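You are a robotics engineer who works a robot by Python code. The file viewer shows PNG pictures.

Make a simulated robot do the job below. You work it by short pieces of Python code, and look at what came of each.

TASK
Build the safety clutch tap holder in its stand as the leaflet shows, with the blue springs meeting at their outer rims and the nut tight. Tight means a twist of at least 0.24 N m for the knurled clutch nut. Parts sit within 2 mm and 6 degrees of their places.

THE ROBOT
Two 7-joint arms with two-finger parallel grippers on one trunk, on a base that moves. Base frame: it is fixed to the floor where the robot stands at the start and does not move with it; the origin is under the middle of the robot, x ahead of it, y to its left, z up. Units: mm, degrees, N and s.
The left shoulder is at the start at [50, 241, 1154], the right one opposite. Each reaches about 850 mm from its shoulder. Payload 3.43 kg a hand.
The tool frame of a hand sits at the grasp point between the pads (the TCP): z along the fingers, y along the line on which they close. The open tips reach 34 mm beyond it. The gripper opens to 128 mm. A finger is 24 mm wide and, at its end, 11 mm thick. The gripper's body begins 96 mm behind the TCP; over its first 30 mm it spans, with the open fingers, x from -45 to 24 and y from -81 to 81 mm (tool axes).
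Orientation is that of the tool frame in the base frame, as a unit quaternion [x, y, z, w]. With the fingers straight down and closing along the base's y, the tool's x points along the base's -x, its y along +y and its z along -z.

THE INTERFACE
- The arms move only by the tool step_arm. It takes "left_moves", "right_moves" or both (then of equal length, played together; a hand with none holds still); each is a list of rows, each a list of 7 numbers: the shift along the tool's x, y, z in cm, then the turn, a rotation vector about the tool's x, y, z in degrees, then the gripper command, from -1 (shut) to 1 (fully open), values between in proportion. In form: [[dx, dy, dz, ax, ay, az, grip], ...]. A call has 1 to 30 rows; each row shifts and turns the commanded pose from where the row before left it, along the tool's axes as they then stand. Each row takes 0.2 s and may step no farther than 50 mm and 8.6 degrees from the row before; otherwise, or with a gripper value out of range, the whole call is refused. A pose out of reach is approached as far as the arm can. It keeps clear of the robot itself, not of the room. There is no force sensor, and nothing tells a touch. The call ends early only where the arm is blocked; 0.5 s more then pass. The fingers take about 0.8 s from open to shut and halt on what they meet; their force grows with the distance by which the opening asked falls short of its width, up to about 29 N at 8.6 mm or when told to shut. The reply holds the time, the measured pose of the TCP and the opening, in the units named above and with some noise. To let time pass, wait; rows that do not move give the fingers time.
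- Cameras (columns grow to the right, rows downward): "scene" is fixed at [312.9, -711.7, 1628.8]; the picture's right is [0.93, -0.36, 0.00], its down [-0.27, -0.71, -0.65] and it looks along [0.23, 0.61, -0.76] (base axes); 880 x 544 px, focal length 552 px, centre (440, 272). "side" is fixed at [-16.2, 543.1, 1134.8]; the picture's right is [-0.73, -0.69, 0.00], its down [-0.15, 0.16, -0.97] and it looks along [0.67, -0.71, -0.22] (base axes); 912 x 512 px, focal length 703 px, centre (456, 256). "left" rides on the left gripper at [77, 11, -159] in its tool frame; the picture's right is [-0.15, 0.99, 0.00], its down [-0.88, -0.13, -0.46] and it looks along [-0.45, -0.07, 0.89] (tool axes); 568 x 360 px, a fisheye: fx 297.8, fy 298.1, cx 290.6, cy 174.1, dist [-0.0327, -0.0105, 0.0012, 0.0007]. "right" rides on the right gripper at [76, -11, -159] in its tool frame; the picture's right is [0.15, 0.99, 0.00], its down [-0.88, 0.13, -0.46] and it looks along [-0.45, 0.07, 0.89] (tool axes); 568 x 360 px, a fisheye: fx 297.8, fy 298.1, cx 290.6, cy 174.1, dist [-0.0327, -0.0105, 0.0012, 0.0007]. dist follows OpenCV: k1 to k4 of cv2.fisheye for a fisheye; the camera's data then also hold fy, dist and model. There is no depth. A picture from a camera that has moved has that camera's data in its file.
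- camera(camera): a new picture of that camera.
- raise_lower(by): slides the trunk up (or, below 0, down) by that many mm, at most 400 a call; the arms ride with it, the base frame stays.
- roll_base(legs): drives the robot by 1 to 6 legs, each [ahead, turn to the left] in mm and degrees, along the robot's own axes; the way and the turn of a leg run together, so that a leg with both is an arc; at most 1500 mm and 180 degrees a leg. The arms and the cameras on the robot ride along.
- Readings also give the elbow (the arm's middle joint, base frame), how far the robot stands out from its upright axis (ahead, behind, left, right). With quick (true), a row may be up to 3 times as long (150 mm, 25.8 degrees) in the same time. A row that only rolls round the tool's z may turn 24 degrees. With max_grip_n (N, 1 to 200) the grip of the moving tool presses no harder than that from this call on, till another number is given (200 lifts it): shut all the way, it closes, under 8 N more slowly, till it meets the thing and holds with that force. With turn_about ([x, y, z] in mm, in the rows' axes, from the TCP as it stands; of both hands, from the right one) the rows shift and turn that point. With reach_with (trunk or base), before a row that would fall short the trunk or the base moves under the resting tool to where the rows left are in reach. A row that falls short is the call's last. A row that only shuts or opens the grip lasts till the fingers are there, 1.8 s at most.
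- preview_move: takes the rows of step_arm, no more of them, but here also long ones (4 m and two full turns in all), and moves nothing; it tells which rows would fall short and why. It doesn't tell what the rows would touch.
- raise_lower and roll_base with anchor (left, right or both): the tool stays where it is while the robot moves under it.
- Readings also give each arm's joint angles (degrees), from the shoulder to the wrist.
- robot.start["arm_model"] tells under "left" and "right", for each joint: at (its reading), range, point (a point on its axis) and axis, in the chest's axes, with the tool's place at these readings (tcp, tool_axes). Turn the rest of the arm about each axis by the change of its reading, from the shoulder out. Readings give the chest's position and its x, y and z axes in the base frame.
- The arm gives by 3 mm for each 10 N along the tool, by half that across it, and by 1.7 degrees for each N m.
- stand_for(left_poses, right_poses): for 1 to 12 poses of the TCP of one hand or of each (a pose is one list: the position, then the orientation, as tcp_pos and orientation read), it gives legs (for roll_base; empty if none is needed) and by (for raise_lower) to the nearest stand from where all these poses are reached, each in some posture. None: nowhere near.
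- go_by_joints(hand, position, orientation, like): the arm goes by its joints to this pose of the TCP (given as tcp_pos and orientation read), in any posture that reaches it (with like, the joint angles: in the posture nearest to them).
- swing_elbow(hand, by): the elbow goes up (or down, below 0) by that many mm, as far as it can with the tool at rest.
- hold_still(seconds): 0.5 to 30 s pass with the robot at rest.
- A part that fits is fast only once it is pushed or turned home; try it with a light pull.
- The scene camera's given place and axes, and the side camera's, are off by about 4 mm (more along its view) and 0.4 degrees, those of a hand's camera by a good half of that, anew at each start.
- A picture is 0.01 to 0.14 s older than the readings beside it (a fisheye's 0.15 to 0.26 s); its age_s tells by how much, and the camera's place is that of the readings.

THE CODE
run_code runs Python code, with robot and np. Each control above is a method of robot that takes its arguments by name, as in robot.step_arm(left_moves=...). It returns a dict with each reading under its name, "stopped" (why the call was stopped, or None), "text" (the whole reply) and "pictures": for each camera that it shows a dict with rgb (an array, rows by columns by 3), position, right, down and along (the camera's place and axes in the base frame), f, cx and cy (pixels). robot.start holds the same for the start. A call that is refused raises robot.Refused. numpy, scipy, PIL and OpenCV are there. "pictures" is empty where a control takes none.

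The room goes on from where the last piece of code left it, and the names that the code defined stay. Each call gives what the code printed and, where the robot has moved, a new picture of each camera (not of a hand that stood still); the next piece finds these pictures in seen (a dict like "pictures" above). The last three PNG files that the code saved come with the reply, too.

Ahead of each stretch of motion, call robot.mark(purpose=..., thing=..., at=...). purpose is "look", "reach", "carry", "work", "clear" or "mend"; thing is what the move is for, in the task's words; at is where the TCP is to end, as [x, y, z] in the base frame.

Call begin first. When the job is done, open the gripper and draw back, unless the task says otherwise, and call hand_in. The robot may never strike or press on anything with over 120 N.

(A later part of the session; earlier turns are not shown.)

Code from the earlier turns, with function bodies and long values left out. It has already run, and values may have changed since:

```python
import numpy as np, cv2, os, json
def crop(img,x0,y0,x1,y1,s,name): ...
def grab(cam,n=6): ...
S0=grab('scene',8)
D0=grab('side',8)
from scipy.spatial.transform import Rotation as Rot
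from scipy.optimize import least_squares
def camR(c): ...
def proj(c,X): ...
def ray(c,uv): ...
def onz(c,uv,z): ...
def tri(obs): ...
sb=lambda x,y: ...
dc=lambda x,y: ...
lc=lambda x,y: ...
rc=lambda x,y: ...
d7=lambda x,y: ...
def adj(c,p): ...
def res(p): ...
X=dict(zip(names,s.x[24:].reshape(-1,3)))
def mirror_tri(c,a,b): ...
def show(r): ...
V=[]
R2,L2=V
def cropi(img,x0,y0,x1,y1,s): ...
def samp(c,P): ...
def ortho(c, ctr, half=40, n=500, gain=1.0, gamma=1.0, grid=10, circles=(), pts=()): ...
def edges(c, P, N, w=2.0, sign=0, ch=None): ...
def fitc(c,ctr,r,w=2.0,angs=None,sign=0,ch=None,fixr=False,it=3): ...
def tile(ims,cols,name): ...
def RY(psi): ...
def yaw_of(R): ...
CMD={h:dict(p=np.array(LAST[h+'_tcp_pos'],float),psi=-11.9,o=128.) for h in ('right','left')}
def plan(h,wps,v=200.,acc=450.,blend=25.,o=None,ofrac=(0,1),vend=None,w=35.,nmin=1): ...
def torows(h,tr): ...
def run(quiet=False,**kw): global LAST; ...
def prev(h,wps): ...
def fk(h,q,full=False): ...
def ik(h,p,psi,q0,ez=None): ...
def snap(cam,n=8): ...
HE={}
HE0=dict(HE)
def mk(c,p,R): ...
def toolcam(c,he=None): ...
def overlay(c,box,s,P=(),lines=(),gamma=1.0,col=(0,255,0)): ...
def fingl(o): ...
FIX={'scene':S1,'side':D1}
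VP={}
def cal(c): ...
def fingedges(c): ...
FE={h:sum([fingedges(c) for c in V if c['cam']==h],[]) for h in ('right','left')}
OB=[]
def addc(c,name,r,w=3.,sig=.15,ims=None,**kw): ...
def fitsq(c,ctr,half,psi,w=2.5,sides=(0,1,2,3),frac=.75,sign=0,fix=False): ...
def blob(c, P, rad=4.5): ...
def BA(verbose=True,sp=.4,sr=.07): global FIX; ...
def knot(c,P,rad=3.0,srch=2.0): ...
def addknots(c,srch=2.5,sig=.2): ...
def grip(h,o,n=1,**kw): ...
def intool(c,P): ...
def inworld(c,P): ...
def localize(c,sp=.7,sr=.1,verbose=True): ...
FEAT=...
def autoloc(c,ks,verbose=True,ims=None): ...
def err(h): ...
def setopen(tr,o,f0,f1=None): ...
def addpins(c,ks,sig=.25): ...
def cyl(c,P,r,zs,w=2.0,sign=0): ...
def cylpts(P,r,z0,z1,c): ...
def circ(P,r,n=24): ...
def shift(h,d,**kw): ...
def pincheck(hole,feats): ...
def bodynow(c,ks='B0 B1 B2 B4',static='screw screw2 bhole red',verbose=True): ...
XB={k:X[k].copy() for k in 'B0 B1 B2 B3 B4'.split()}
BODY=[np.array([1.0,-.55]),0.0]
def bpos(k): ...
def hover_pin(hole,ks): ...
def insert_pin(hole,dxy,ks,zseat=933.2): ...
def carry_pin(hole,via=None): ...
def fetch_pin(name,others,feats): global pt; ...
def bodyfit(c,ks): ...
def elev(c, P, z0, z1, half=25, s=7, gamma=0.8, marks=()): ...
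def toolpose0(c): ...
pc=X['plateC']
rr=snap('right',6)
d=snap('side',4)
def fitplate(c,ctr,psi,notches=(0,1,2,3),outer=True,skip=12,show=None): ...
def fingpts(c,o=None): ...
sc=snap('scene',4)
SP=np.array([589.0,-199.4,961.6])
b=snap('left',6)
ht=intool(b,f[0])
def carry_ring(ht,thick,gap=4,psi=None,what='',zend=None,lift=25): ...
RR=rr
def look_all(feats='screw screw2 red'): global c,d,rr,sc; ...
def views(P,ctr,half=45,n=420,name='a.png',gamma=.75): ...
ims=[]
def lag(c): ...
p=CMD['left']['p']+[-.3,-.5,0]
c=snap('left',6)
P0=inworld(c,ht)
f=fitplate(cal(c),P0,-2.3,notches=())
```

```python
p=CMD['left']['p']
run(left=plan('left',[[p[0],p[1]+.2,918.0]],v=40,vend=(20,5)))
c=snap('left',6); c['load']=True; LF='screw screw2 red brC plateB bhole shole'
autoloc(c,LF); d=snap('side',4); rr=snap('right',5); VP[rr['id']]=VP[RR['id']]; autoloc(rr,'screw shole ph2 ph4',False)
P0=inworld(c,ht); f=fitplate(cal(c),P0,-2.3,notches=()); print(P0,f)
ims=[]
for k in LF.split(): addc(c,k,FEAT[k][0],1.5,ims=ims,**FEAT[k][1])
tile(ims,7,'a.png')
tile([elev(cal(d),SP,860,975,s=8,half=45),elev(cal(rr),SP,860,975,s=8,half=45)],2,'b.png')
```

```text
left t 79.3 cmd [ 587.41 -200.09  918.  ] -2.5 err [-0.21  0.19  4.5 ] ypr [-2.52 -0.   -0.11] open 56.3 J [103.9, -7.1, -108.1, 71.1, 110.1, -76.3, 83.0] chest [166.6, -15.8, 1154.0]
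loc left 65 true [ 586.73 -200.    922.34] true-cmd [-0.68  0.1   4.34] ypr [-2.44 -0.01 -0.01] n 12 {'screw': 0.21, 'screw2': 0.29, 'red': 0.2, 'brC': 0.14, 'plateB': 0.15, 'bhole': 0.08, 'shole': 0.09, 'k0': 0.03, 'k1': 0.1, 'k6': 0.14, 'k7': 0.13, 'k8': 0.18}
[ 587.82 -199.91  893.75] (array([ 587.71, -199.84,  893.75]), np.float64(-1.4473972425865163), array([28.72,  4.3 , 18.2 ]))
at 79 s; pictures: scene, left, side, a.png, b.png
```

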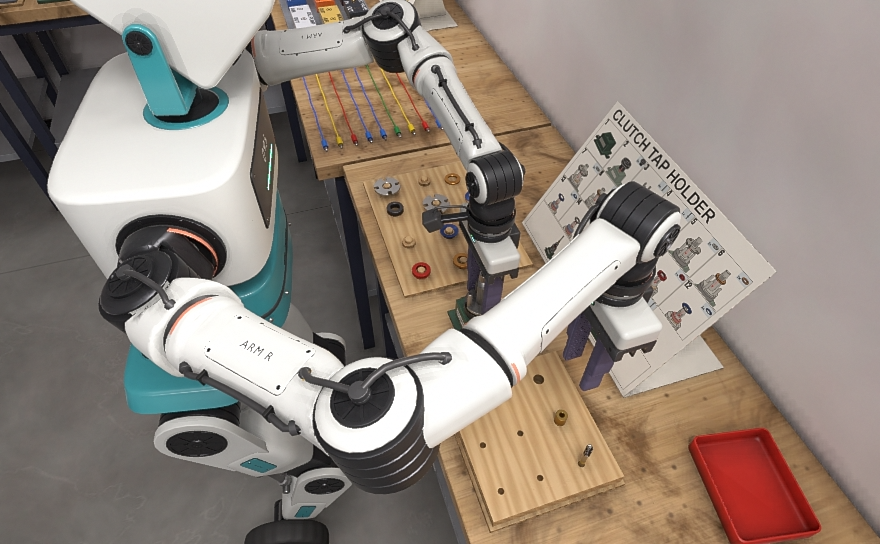

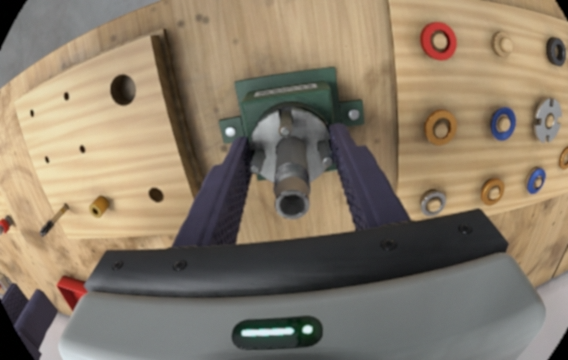

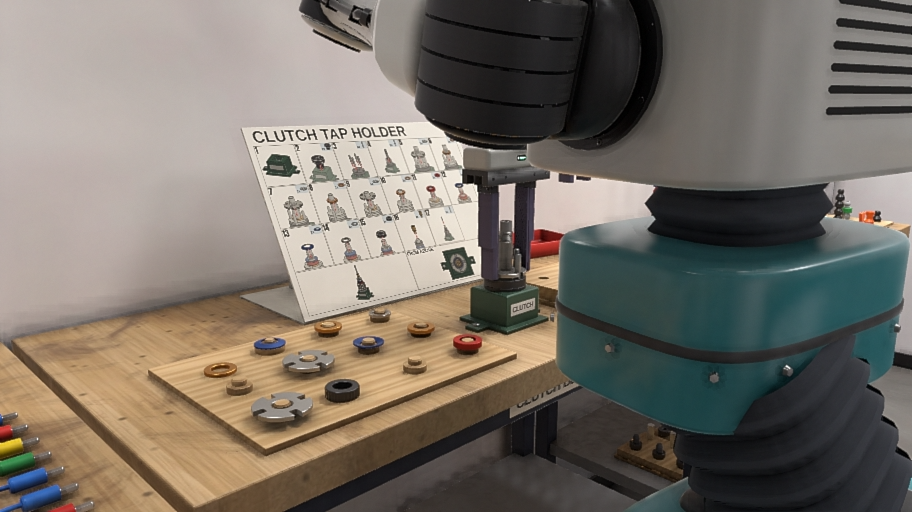

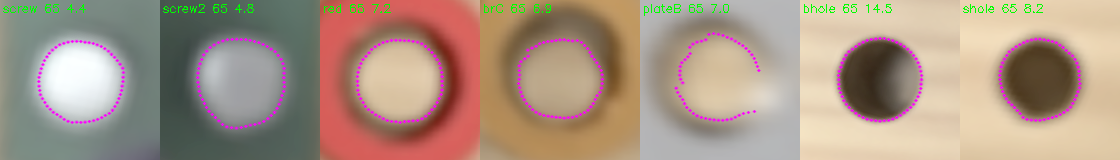

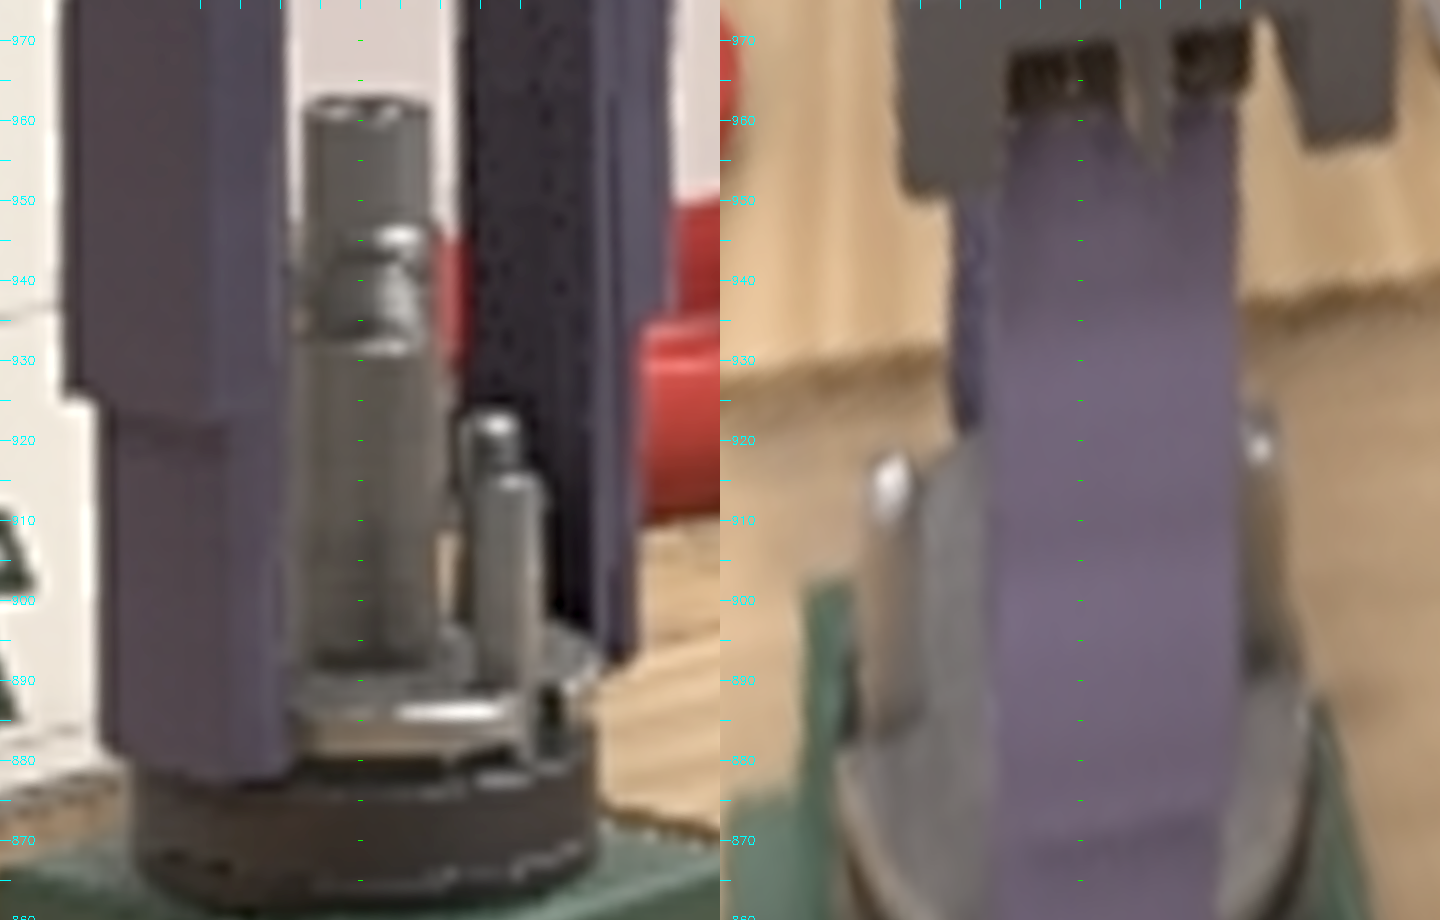

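```python
import time
from scipy.sparse import lil_matrix
def BA2(ids,sp=.6,sr=.08,drop=('B0','B1','B2','B3','B4','k2','k4')):
    global FIX
    ob=[o for o in OB if (o[0]['cam'] in FIX or o[0]['id'] in ids) and o[1] not in drop]
    cnt={}
    for o in ob: cnt[o[1]]=cnt.get(o[1],0)+1
    ob=[o for o in ob if cnt[o[1]]>1]
    names=sorted(set(o[1] for o in ob)); ni={k:i for i,k in enumerate(names)}
    vs=[c for c in V if any(o[0] is c for o in ob)]; vi={c['id']:i for i,c in enumerate(vs)}; T0=[toolpose0(c) for c in vs]
    grp={}
    for o in ob: grp.setdefault(id(o[0]),[]).append(o)
    grp=[(g[0][0],np.array([ni[o[1]] for o in g]),np.array([o[2] for o in g]),np.array([o[3] for o in g])) for g in grp.values()]
    FEa={h:(np.array([{'tip':0,'far':1,'near':2}[e[0]] for e in FE[h]]),np.array([e[1] for e in FE[h]]),np.array([e[2] for e in FE[h]]),ray(mk(V[0] if h=='right' else V[1],np.zeros(3),np.eye(3)),np.array([e[3] for e in FE[h]]))) for h in FE}
    nv=len(vs); o0=26+6*nv; rv=lambda v:Rot.from_rotvec(np.radians(v)).as_matrix()
    def unpack(p):
        fx={'scene':adj(S0,p[0:6]),'side':adj(D0,p[6:12])}
        he={h:(HE0[h][0]+p[12+6*i:15+6*i],rv(p[15+6*i:18+6*i])@HE0[h][1]) for i,h in enumerate(('right','left'))}
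        Q=p[26:o0].reshape(-1,6); RR_=rv(Q[:,3:]); vp={c['id']:(T0[i][0]+Q[i,:3],RR_[i]@T0[i][1]) for i,c in enumerate(vs)}
        return fx,he,vp,p[o0:].reshape(-1,3)
    pr=np.r_[[4,4,4,.3,.3,.3]*2,[2,2,2,.25,.25,.25]*2,.5,.5,[sp,sp,sp,sr,sr,sr]*nv]
    def f(p):
        fx,he,vp,XX=unpack(p); r=[]
        for c,ii,uv,sg in grp:
            if c['cam'] in fx: cc=fx[c['cam']]
            else: P,R=vp[c['id']]; t,Rm=he[c['cam']]; cc=mk(c,P+R@t,R@Rm)
            r.append(((proj(cc,XX[ii])-uv)/sg[:,None]).ravel())
        dl,hw=p[24],12+p[25]
        for h in FEa:
            ty,sg,o,d=FEa[h]; t,Rm=he[h]; d=d@Rm.T
            Pz=t+d*((34-t[2])/d[:,2])[:,None]; Px=t+d*((-hw-t[0])/d[:,0])[:,None]
            r.append(np.where(ty==0,Pz[:,1]-sg*(o/2+dl),np.where(ty==1,Px[:,1]-sg*(o/2+dl),Pz[:,0]-hw))/.5)
        return np.concatenate(r+[p[:o0]/pr])
    p=np.r_[np.zeros(o0),np.array([X[k] for k in names]).ravel()]; m=len(f(p)); Sp=lil_matrix((m,len(p)),dtype=int); k=0
    for c,ii,uv,sg in grp:
        cols={'scene':range(0,6),'side':range(6,12),'right':range(12,18),'left':range(18,24)}[c['cam']]; cols=list(cols)+([] if c['cam'] in FIX else list(range(26+6*vi[c['id']],32+6*vi[c['id']])))
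        for j in ii:
            for cc in cols+list(range(o0+3*j,o0+3*j+3)): Sp[k,cc]=1; Sp[k+1,cc]=1
            k+=2
    Sp[k:m-o0,12:26]=1
    for i in range(o0): Sp[m-o0+i,i]=1
    from scipy.optimize._numdiff import approx_derivative, group_columns
    g=group_columns(Sp.tocsc())
    for it in range(8):
        r=f(p); J=approx_derivative(f,p,method='2-point',abs_step=1e-4,sparsity=(Sp.tocsc(),g)).toarray(); w=1/np.sqrt(1+(r/2)**2); w[m-o0:]=1
        p=p-np.linalg.solve((J*w[:,None]).T@J+1e-6*np.eye(len(p)),(J*w[:,None]).T@r)
    fx,he,vp,XX=unpack(p); FIX=fx; HE.update(he); VP.update(vp); d={k:XX[i]-X[k] for k,i in ni.items()}; X.update({k:XX[i].copy() for k,i in ni.items()})
    print(p[:24].reshape(4,6),p[24:26],{h:HE[h][0] for h in HE}); print({k:v for k,v in d.items() if np.abs(v).max()>.5}); print('mean shift',np.median(list(d.values()),0))
    return p
for i in (57,59,60,62,63): autoloc(V[i],LF,False)
for i in (54,56): autoloc(V[i],'red plateC plateA screw2',False)
for i in (17,28,35,42,49,52): autoloc(V[i],'screw screw2 bhole red brC'+(' shole' if i>48 else ''),False)
t0=time.time(); p=BA2(set(list(range(0,17))+[17,28,35,42,47,49,52,54,55,56,57,59,60,62,63,65])); print(time.time()-t0)
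for i in (54,56,57,59,60,62,63,65): print(i,lag(V[i]),V[i]['tcp']-V[i]['cp'])
print({k:X[k] for k in ('screw','screw2','red','brC','plateB','plateC','bhole','k0','k6')})
```

```text
[[ 6.76  3.24 -1.99 -0.24 -0.2   0.42]
 [ 1.55 -0.55 -5.03 -0.01  0.12 -0.05]
 [-0.43 -0.77  2.1  -0.05  0.18  0.08]
 [-1.87 -2.47 -3.84 -0.14  0.16 -0.27]] [ 0.69 -0.29] {'right': array([  76.17,  -13.3 , -158.28]), 'left': array([  76.15,   10.73, -162.09])}
{'b1d': array([ 0.04,  0.33, -0.93]), 'bhole': array([-0.23,  0.16, -0.5 ]), 'blueFar': array([-0.  ,  0.23, -0.84]), 'blueNear': array([-0.04,  0.12, -0.71]), 'body': array([-0.1 ,  0.12, -0.53]), 'brA': array([ 0.  ,  0.29, -0.81]), 'brB': array([ 0.01,  0.13, -0.82]), 'brC': array([-0.2 , -0.08, -0.75]), 'collet': array([-0.11,  0.12, -0.68]), 'h3': array([-0.08,  0.12, -0.58]), 'h4': array([-0.09,  0.12, -0.54]), 'k10': array([ 0.05,  0.16, -0.85]), 'k5': array([-0.29, -0.01, -0.54]), 'k6': array([-0.12, -0.17, -0.8 ]), 'k7': array([-0.23,  0.04, -0.63]), 'nut': array([-0.1 ,  0.17, -0.59]), 'peg': array([-0.04,  0.28, -0.71]), 'ph2': array([-0.07,  0.37, -1.33]), 'pin2': array([-0.07,  0.11, -0.61]), 'pin4': array([-0.11, -0.01, -0.66]), 'plateA': array([-0.18,  0.54, -0.5 ]), 'plateB': array([-0.13,  0.2 , -0.83]), 'red': array([-0.12, -0.09, -0.56]), 'screw': array([-0.16,  0.  , -0.66]), 'screw2': array([-0.11, -0.07, -0.66]), 'shole': array([-0.64,  0.41, -0.42]), 'spindle': array([ 0.04,  0.8 , -0.07]), 'standhole': array([-0.14, -0.05, -0.54]), 'tap': array([-0.08,  0.12, -0.67]), 'washer': array([-0.05,  0.17, -0.82])}
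mean shift [-0.11  0.12 -0.55]
1.0582566261291504
54 [-1.38  0.28 -0.22] [-2.62  0.11  0.4 ]
56 [-1.43  0.46 -0.26] [-2.52  0.21  0.3 ]
57 [0.54 0.12 0.82] [ 0.19 -0.51  1.81]
59 [-0.58 -0.15  2.14] [-0.71 -0.31  1.2 ]
60 [ 0.3  -0.02  0.3 ] [0.59 0.09 0.3 ]
62 [ 0.31 -0.74  2.88] [ 0.39 -0.41  1.  ]
63 [ 0.24 -0.67  2.86] [ 0.39 -0.41  1.  ]
65 [-0.71 -0.01  3.25] [-0.21  0.19  4.5 ]
{'screw': array([ 585.52, -256.7 ,  826.55]), 'screw2': array([ 590.23, -142.74,  826.13]), 'red': array([528.63, -57.05, 841.04]), 'brC': array([613.38, -60.2 , 840.23]), 'plateB': array([620.38, 109.6 , 839.74]), 'plateC': array([532.15,  27.97, 839.77]), 'bhole': array([ 517.56, -341.63,  845.59]), 'k0': array([ 475.1 , -280.04,  817.79]), 'k6': array([ 623.67, -121.35,  817.33])}
at 79 s; pictures: none, as the robot has not moved
```

```python
SP=np.array([588.3,-199.8,961.0]); X['spindle']=np.array([627.7,-346.3,959.9])
for k in XB: XB[k]=XB[k]+[-.11,.1,-.55]
def bpos(k):
    a=np.radians(BODY[1]); Rm=np.array([[np.cos(a),-np.sin(a)],[np.sin(a),np.cos(a)]]); c0=XB['B0'][:2]
    return np.r_[c0+BODY[0]+Rm@(XB[k][:2]-c0),883.8]
def fitring(c,ctr,R,thick,ch=None,sign=0,skip=None,w=2.2,e=.4,show=None,fixr=False,far_only=False):
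    # ctr: centre of the top face. Fits the outer silhouette. skip: (direction in deg, half width) of the fingers
    ctr=np.array(ctr,float); a=np.arange(0,360,4.)
    if skip is not None: a=a[np.abs((a-skip[0]+90)%180-90)>skip[1]]
    N=np.stack([np.cos(np.radians(a)),np.sin(np.radians(a)),0*a],-1)
    v=ctr-c['position']; v[2]=0; v/=np.linalg.norm(v); dz=np.where(N@v>0,-e,-thick+e)
    if far_only: k=N@v>-.2; N=N[k]; dz=dz[k]
    for it in range(3):
        P=ctr+R*N; P[:,2]+=dz; t,g=edges(c,P,N,w if it==0 else 1.0,sign,ch); ok=g>.25*np.median(g[g>0]); E=(P+t[:,None]*N)[ok]
        s=least_squares(lambda p:np.r_[np.hypot(E[:,0]-p[0],E[:,1]-p[1])-p[2],(p[2]-R)*(30 if fixr else .1)],[ctr[0],ctr[1],R],loss='cauchy',f_scale=.2); ctr[:2]=s.x[:2]
        if not fixr: R=s.x[2]
    if show is not None: show.append(overlay_at(c,ctr,R*1.7,E))
    return ctr,round(float(R),2),round(float(np.median(np.abs(s.fun))*1.48),2)
def overlay_at(cc,ctr,half,P,n=500,gamma=.8,lines=()):
    u=proj(cc,ctr); k=np.linalg.norm(np.array(ctr)-cc['position'])/cc['f']; hp=int(half/k); u=np.round(u).astype(int); H_,W_=cc['rgb'].shape[:2]; u=np.clip(u,hp,[W_-hp,H_-hp])
    return cv2.resize(overlay(cc,(u[0]-hp,u[1]-hp,u[0]+hp,u[1]+hp),n/2/hp,P,lines,gamma=gamma),(n,n))
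ims=[]
for v in (L2,V[57],V[65],V[42],V[52],S0): print(fitring(cal(v),[613.4,-60.2,837.9],17.5,4.3,ch=(1,0,-1.6),sign=-1,show=ims))
tile(ims,3,'a.png')
robot.mark(purpose='clear',thing='steel clutch plate',at=[588,-200,1015])
def release_left(o,up=2.5):
    p=CMD['left']['p']; ps=CMD['left']['psi']
    run(left=[(p+[0,0,up*.6],ps,o),(p+[0,0,up],ps,o),(p+[0,0,up],ps,o)],quiet=True)
def reach_left(t,psi,o,what,zc=1018,hold=.3,v=220):
    c=CMD['left']['p']; t=np.array(t,float); ps0=CMD['left']['psi']
    robot.mark(purpose='reach',thing=what,at=[round(x) for x in t])
    u=(t-c)[:2]; L=np.linalg.norm(u); u/=L; m=c[:2]+u*min(75,L*.5)
    tr=plan('left',[[c[0],c[1],zc,ps0],[m[0],m[1],zc,ps0+(psi-ps0)*.3],[t[0],t[1],t[2]+48,psi],[t[0],t[1],t[2],psi]],blend=[16,35,22],v=v,vend=(40,10))
    k=[i for i,q in enumerate(tr) if np.linalg.norm((q[0]-c)[:2])>35][0]
    run(left=[(p,ps,o if i>=k else oo) for i,(p,ps,oo) in enumerate(tr)])
release_left(67)
reach_left([613.4,-60.2,867.2],-47.2,50,'bronze friction disc')
a=snap('left',8); d=snap('side',4); rr=snap('right',5); VP[rr['id']]=VP[RR['id']]; autoloc(rr,'screw shole ph2 ph4',False)
tile([elev(cal(d),SP,860,975,s=8,half=45),elev(cal(rr),SP,860,975,s=8,half=45)],2,'b.png')
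```

```text
(array([611.67, -58.46, 837.9 ]), 18.04, 0.31)
(array([611.75, -58.47, 837.9 ]), 17.75, 0.23)
(array([611.9 , -58.59, 837.9 ]), 17.79, 0.3)
(array([611.74, -58.55, 837.9 ]), 17.97, 0.3)
(array([611.79, -58.54, 837.9 ]), 17.9, 0.22)
(array([611.9 , -58.26, 837.9 ]), 17.92, 0.35)
left t 83.7 cmd [613.4 -60.2 867.2] -47.2 err [1.  0.7 0. ] ypr [-47.03   0.06  -0.15] open 50.1 J [98.6, 18.4, -110.3, 95.1, 97.0, -71.9, 39.1] chest [166.8, -17.1, 1155.7]
at 84 s; pictures: scene, left, side, a.png, b.png
```

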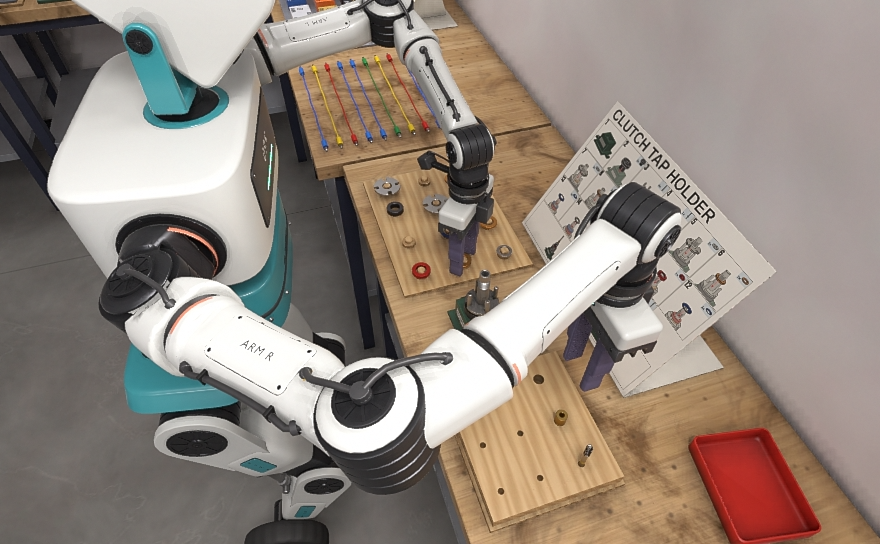

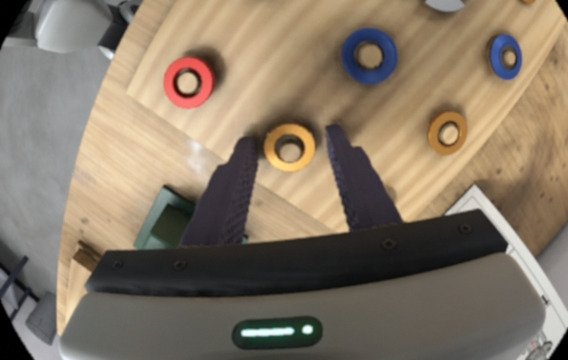

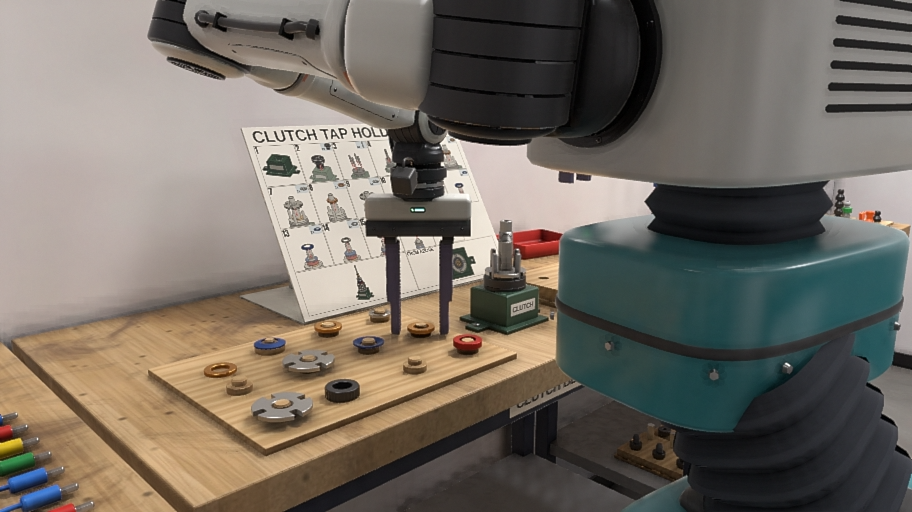

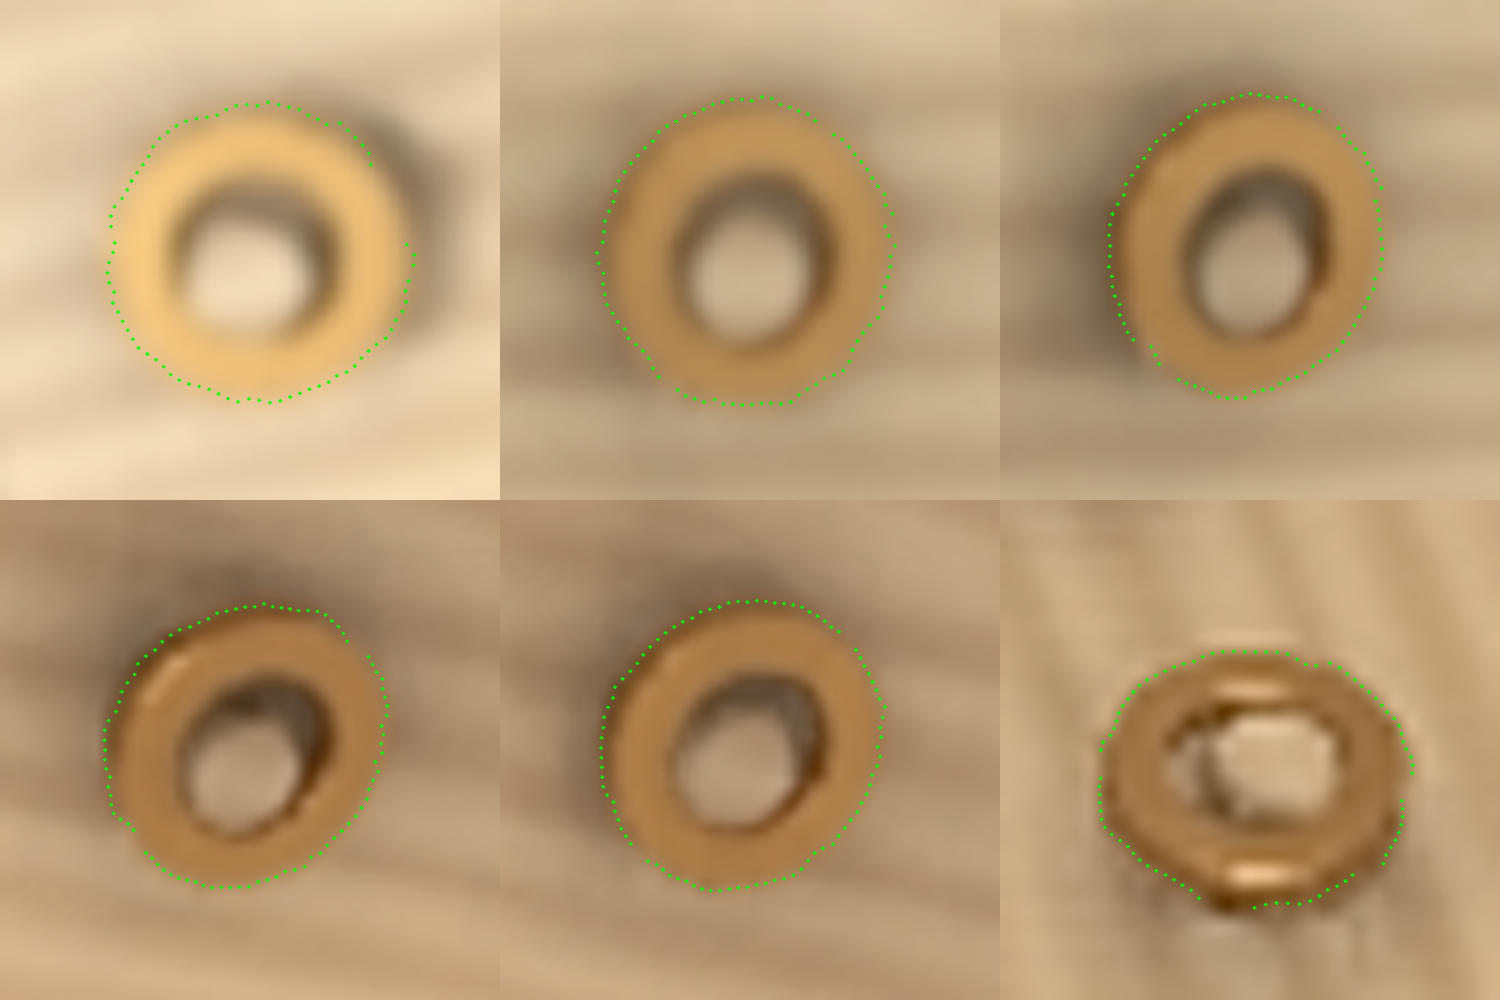

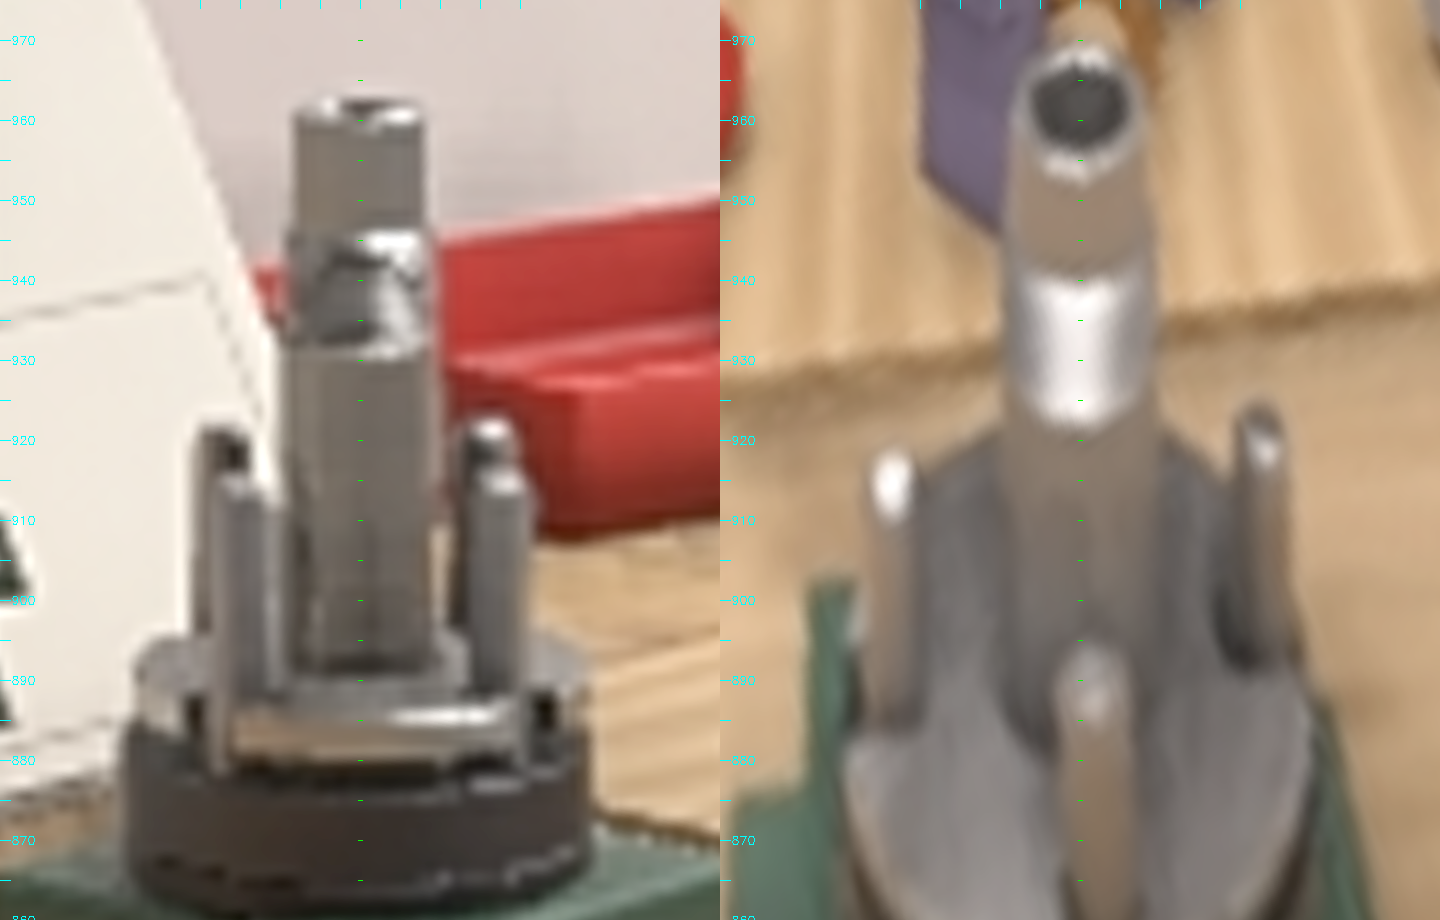

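```python
FEAT['blueNear']=(7.1,dict(sign=-1,ch=(0,1,0),sig=.5)); FEAT['blueFar']=FEAT['blueNear']
autoloc(a,'red brC brB')
BR=dict(ch=(1,0,-1.6),sign=-1)
ims=[]; f=fitring(cal(a),[611.8,-58.5,837.9],17.7,4.3,show=ims,**BR); print(f,intool(a,f[0]))
ims.append(overlay_at(cal(d),f[0],42,circ(f[0],17.5,36)+circ(f[0]-[0,0,4.3],17.5,36),lines=fingpts(a),n=500))
ims.append(overlay_at(cal(a),f[0],42,circ(f[0],17.5,36),lines=fingpts(a),n=500))
tile(ims,3,'a.png')
```

```text
loc left 67 true [612.43 -58.52 866.3 ] true-cmd [-0.97  1.68 -0.9 ] ypr [-46.9    0.03  -0.18] n 8 {'red': 0.36, 'brC': 0.33, 'brB': 0.3, 'k0': 0.06, 'k1': 0.11, 'k6': 0.46, 'k8': 0.44, 'k9': 0.31}
(array([611.43, -59.18, 837.9 ]), 18.09, 0.25) [ 0.18 -1.09 28.4 ]
at 84 s; pictures: a.png
```

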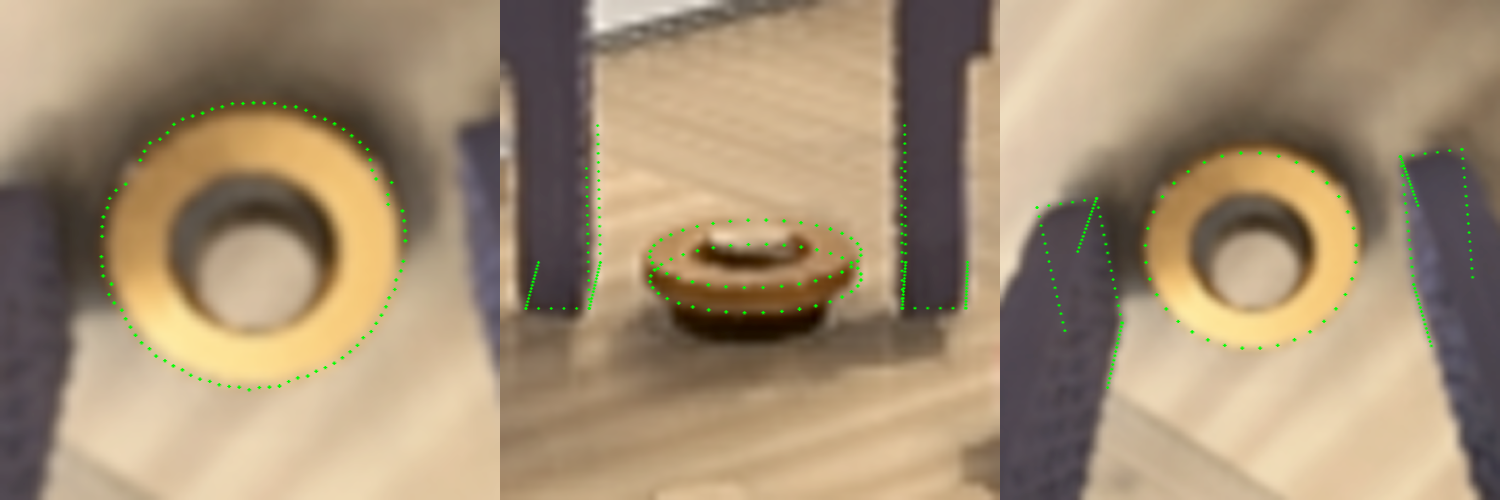

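```python
grip('left',0)
b=snap('left',6); b['load']=True; autoloc(b,'red brB'); f=fitring(cal(b),inworld(b,[0,0,28.4]),17.7,4.3,skip=(90-47.2,30),**BR); ht=intool(b,f[0]); print(f,ht)
carry_ring(ht,4.3,what='bronze friction disc',zend=926)
LF='screw screw2 red plateB bhole shole'
c=snap('left',6); rr=snap('right',5); VP[rr['id']]=VP[RR['id']]; autoloc(rr,'screw shole ph2 ph4',False); d=snap('side',3); sc=snap('scene',3)
P0=inworld(c,ht) if c['id'] in VP else toolpose0(c)[0]+toolpose0(c)[1]@ht
views(circ(P0,17.5,36)+circ(SP,6.1),P0,half=40,n=700)
```

```text
left t 84.6 cmd [613.4 -60.2 867.2] -47.2 err [0.9 0.5 0.1] ypr [-47.03  -0.05  -0.11] open 33.1 J [98.6, 18.4, -110.3, 95.1, 97.0, -71.9, 39.1] chest [166.9, -17.0, 1155.7]
loc left 69 true [612.6  -58.51 865.87] true-cmd [-0.8   1.69 -1.33] ypr [-46.88   0.01  -0.21] n 5 {'red': 0.17, 'brB': 0.27, 'k0': 0.11, 'k1': 0.19, 'k9': 0.26}
(array([612.59, -58.39, 837.47]), 17.99, 0.21) [ 0.09  0.18 28.4 ]
left t 86.9 cmd [ 588.23 -199.99  997.7 ] -47.2 err [-0.93 -2.51 -0.3 ] ypr [-46.92  -0.11   0.05] open 32.9 J [108.2, -6.5, -99.6, 68.2, 111.2, -86.3, 37.4] chest [167.7, -17.9, 1154.5]
at 87 s; pictures: scene, left, side, a.png
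```

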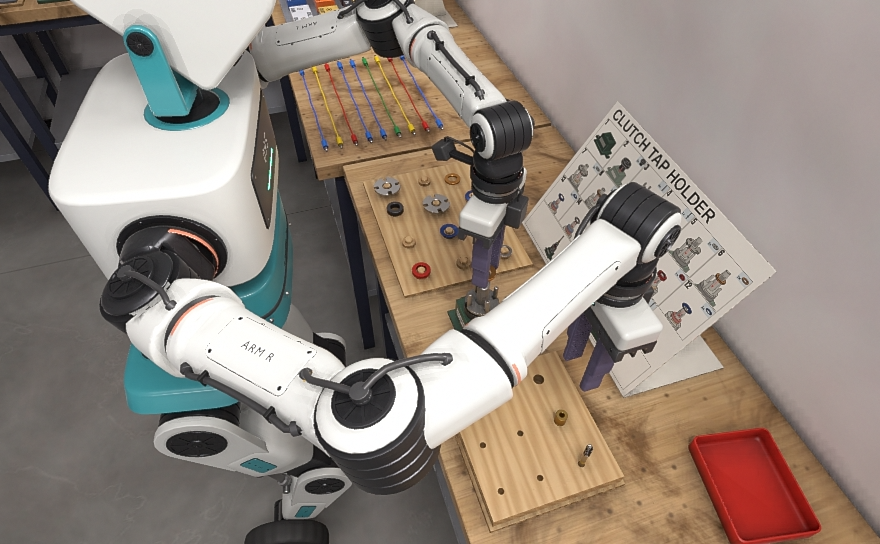

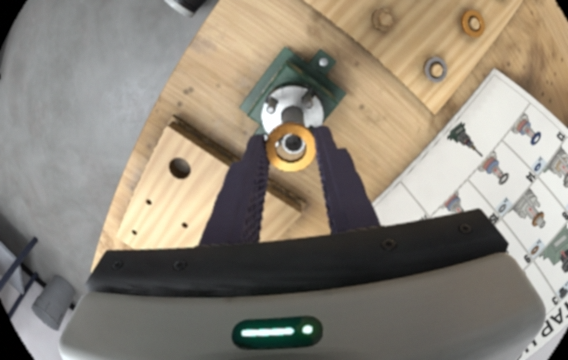

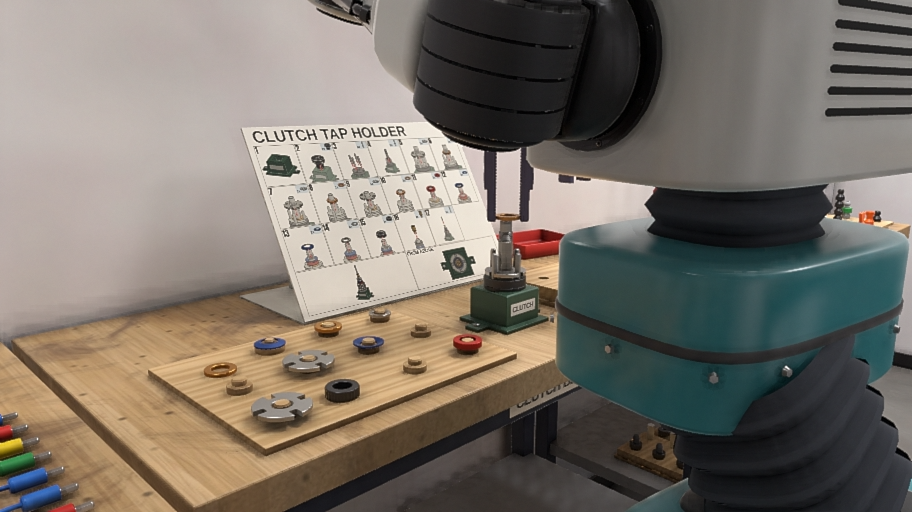

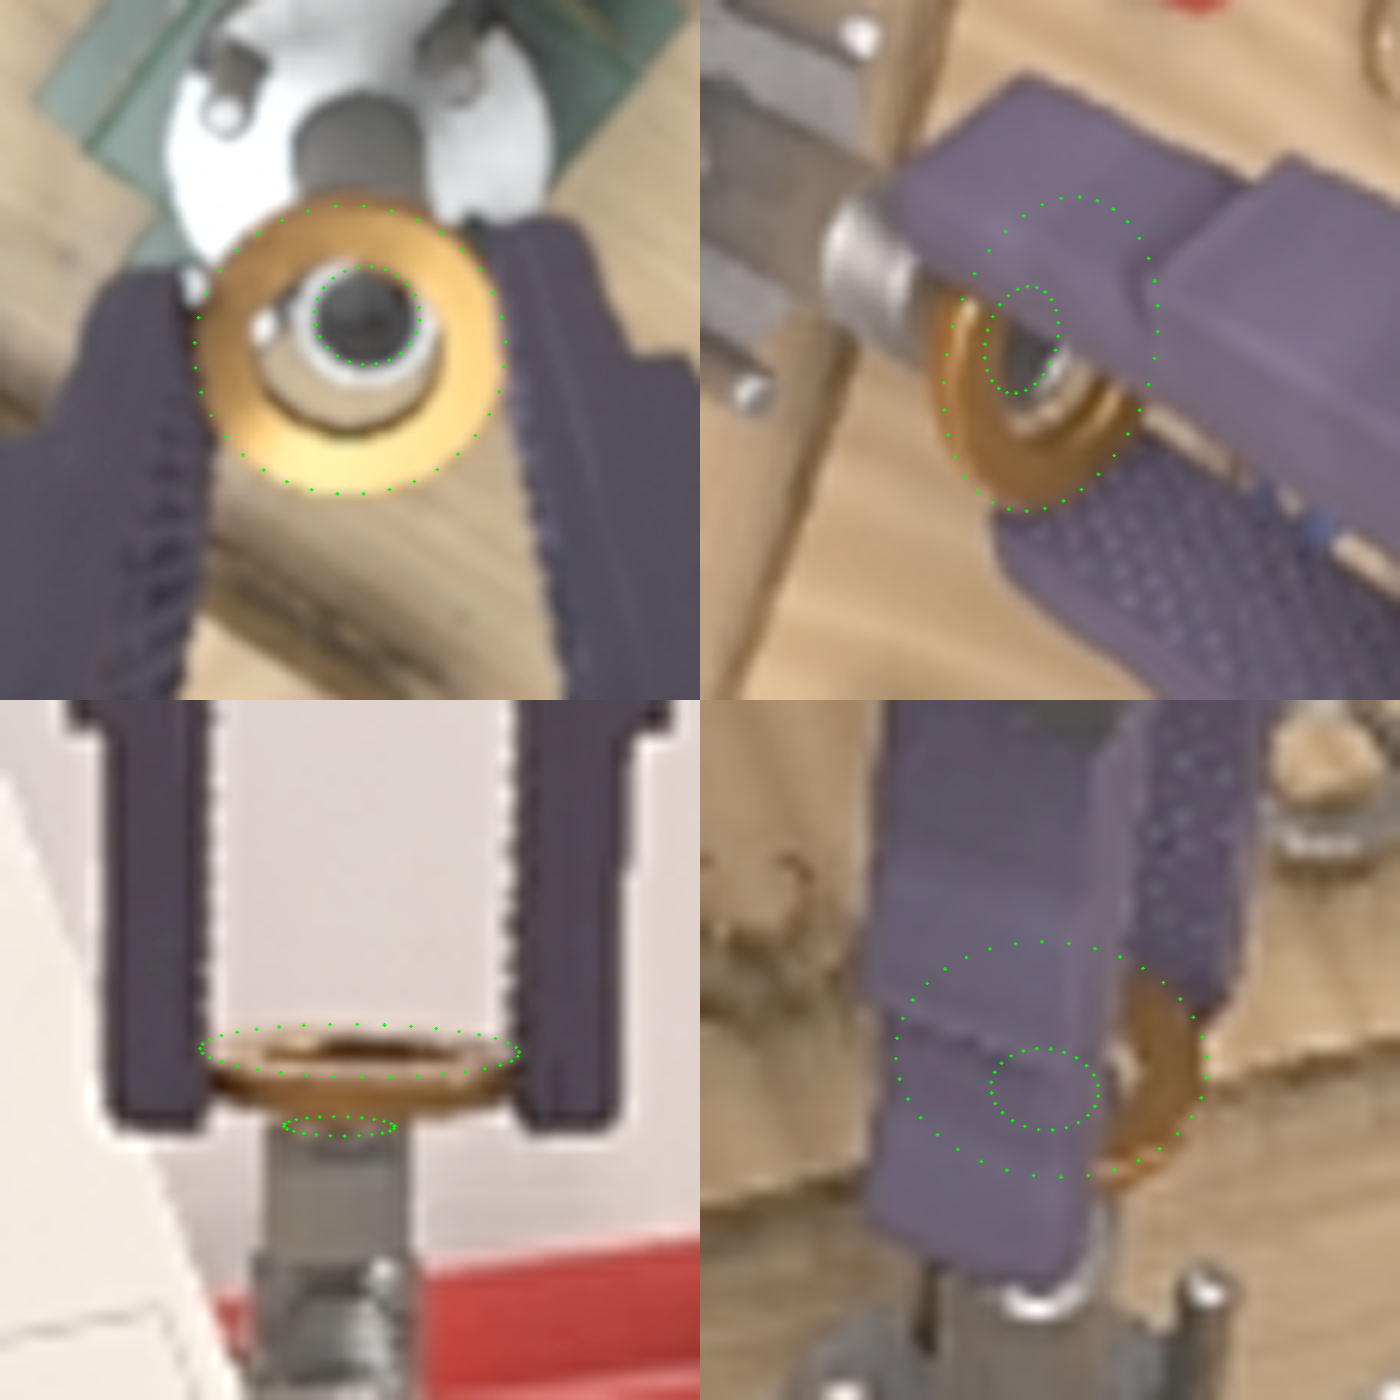

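```python
X['ph1'][2]=845.6; X['ph3'][2]=845.6; X['ph4'][2]=845.6
def spindle_in(c,P=None):
    f=fitc(cal(c),SP if P is None else P,6.1,2.5,sign=1,fixr=True); return f[0],f[2]
LF45='screw2 bhole ph1 brB'
autoloc(c,LF45); P0=inworld(c,ht); s_,q=spindle_in(c); print(P0,s_,q,'off',s_-P0)
print('ring left',fitring(cal(c),P0,17.7,4.3,skip=(90-47.2,35),**BR)); print('side',cyl(cal(d),SP,8.2,[950,953,956]),cyl(cal(d),P0,17.5,[P0[2]-3.5,P0[2]-2.5],w=3))
```

```text
loc left 70 true [ 587.45 -202.1   997.73] true-cmd [-0.78 -2.1   0.03] ypr [-46.94  -0.02  -0.09] n 11 {'screw2': 0.09, 'bhole': 0.17, 'ph1': 0.16, 'brB': 0.03, 'k0': 0.09, 'k1': 0.07, 'k5': 0.11, 'k6': 0.07, 'k7': 0.39, 'k8': 0.42, 'k9': 0.13}
[ 587.49 -201.94  969.33] [ 588.47 -200.04  961.  ] 0.14550959584133688 off [ 0.98  1.91 -8.33]
ring left (array([ 587.91, -202.38,  969.33]), 18.13, 0.21)
side (array([0.78, 0.63, 0.  ]), array([0.05, 0.07, 0.1 ]), array([16.5 , 16.45, 16.4 ])) (array([0.78, 0.63, 0.  ]), array([ 0.87, -0.37]), array([30.75, 29.75]))
at 87 s; pictures: none, as the robot has not moved
```

```python
def lagz(c): return .5*lag(c)[2]+.5*(c['tcp']-c['cp'])[2]
def thread_on(d,z1,z2,feats,R,thick,kw,what):
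    global c
    robot.mark(purpose='work',thing=what,at=[588,-200,round(z2)])
    p=CMD['left']['p']+[d[0],d[1],0]
    run(left=plan('left',[[p[0],p[1],p[2]-2.5],[p[0],p[1],z1]],v=38,blend=2.5))
    c=snap('left',5); c['load']=True; autoloc(c,feats); P0=inworld(c,ht); f=fitring(cal(c),P0,R,thick,skip=(90+CMD['left']['psi'],35),**kw); print(P0,f,'lagz',lagz(c),'spindle',spindle_in(c))
    if lagz(c)>4 or np.linalg.norm(f[0]-P0)>1.2: print('CHECK'); return False
    if z2<z1: run(left=plan('left',[[p[0],p[1],z2]],v=40,vend=(22,5)))
    return True
ok=thread_on([.8,1.8],971.5,954.5,LF45,17.7,4.3,BR,'bronze friction disc')
look_all(LF45); P0=inworld(c,ht); print(P0,spindle_in(c))
PT=lambda:sum([circ(bpos(k)+[0,0,34],3.5,12) for k in ('B1','B2','B3','B4')],[])
views(circ(P0,17.5,36)+circ(SP,6.1)+PT(),P0,half=40,n=700)
```

```text
left t 88.0 cmd [ 589.03 -198.19  971.5 ] -47.2 err [ 0.07 -0.61  0.8 ] ypr [-46.92   0.06  -0.15] open 32.9 J [105.7, -5.8, -100.9, 69.7, 109.3, -84.0, 37.9] chest [167.7, -17.9, 1154.5]
loc left 72 true [ 589.09 -199.57  974.36] true-cmd [ 0.06 -1.38  2.86] ypr [-46.9    0.    -0.24] n 12 {'screw2': 0.05, 'bhole': 0.03, 'ph1': 0.27, 'brB': 0.14, 'k0': 0.03, 'k1': 0.07, 'k3': 0.1, 'k5': 0.04, 'k6': 0.06, 'k7': 0.47, 'k8': 0.23, 'k9': 0.15}
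[ 589.07 -199.46  945.96] (array([ 589.32, -199.93,  945.96]), 18.01, 0.32) lagz 1.832182190261733 spindle (array([ 588.77, -200.14,  961.  ]), np.float64(0.08032887386473056))
left t 89.1 cmd [ 589.03 -198.19  954.5 ] -47.2 err [ 0.27 -0.41  0.6 ] ypr [-46.92  -0.11   0.05] open 32.9 J [104.1, -5.5, -101.8, 70.9, 107.8, -82.4, 38.8] chest [167.8, -18.0, 1154.5]
loc left 73 true [ 589.45 -198.12  955.91] true-cmd [0.42 0.07 1.41] ypr [-46.87  -0.1   -0.13] n 11 {'screw2': 0.09, 'bhole': 0.08, 'ph1': 0.42, 'brB': 0.14, 'k0': 0.04, 'k1': 0.1, 'k5': 0.08, 'k6': 0.1, 'k7': 0.2, 'k8': 0.26, 'k9': 0.1}
[ 589.5  -198.01  927.51] (array([ 589.58, -197.99,  961.  ]), np.float64(0.07370761544901164))
at 89 s; pictures: scene, left, side, a.png
```

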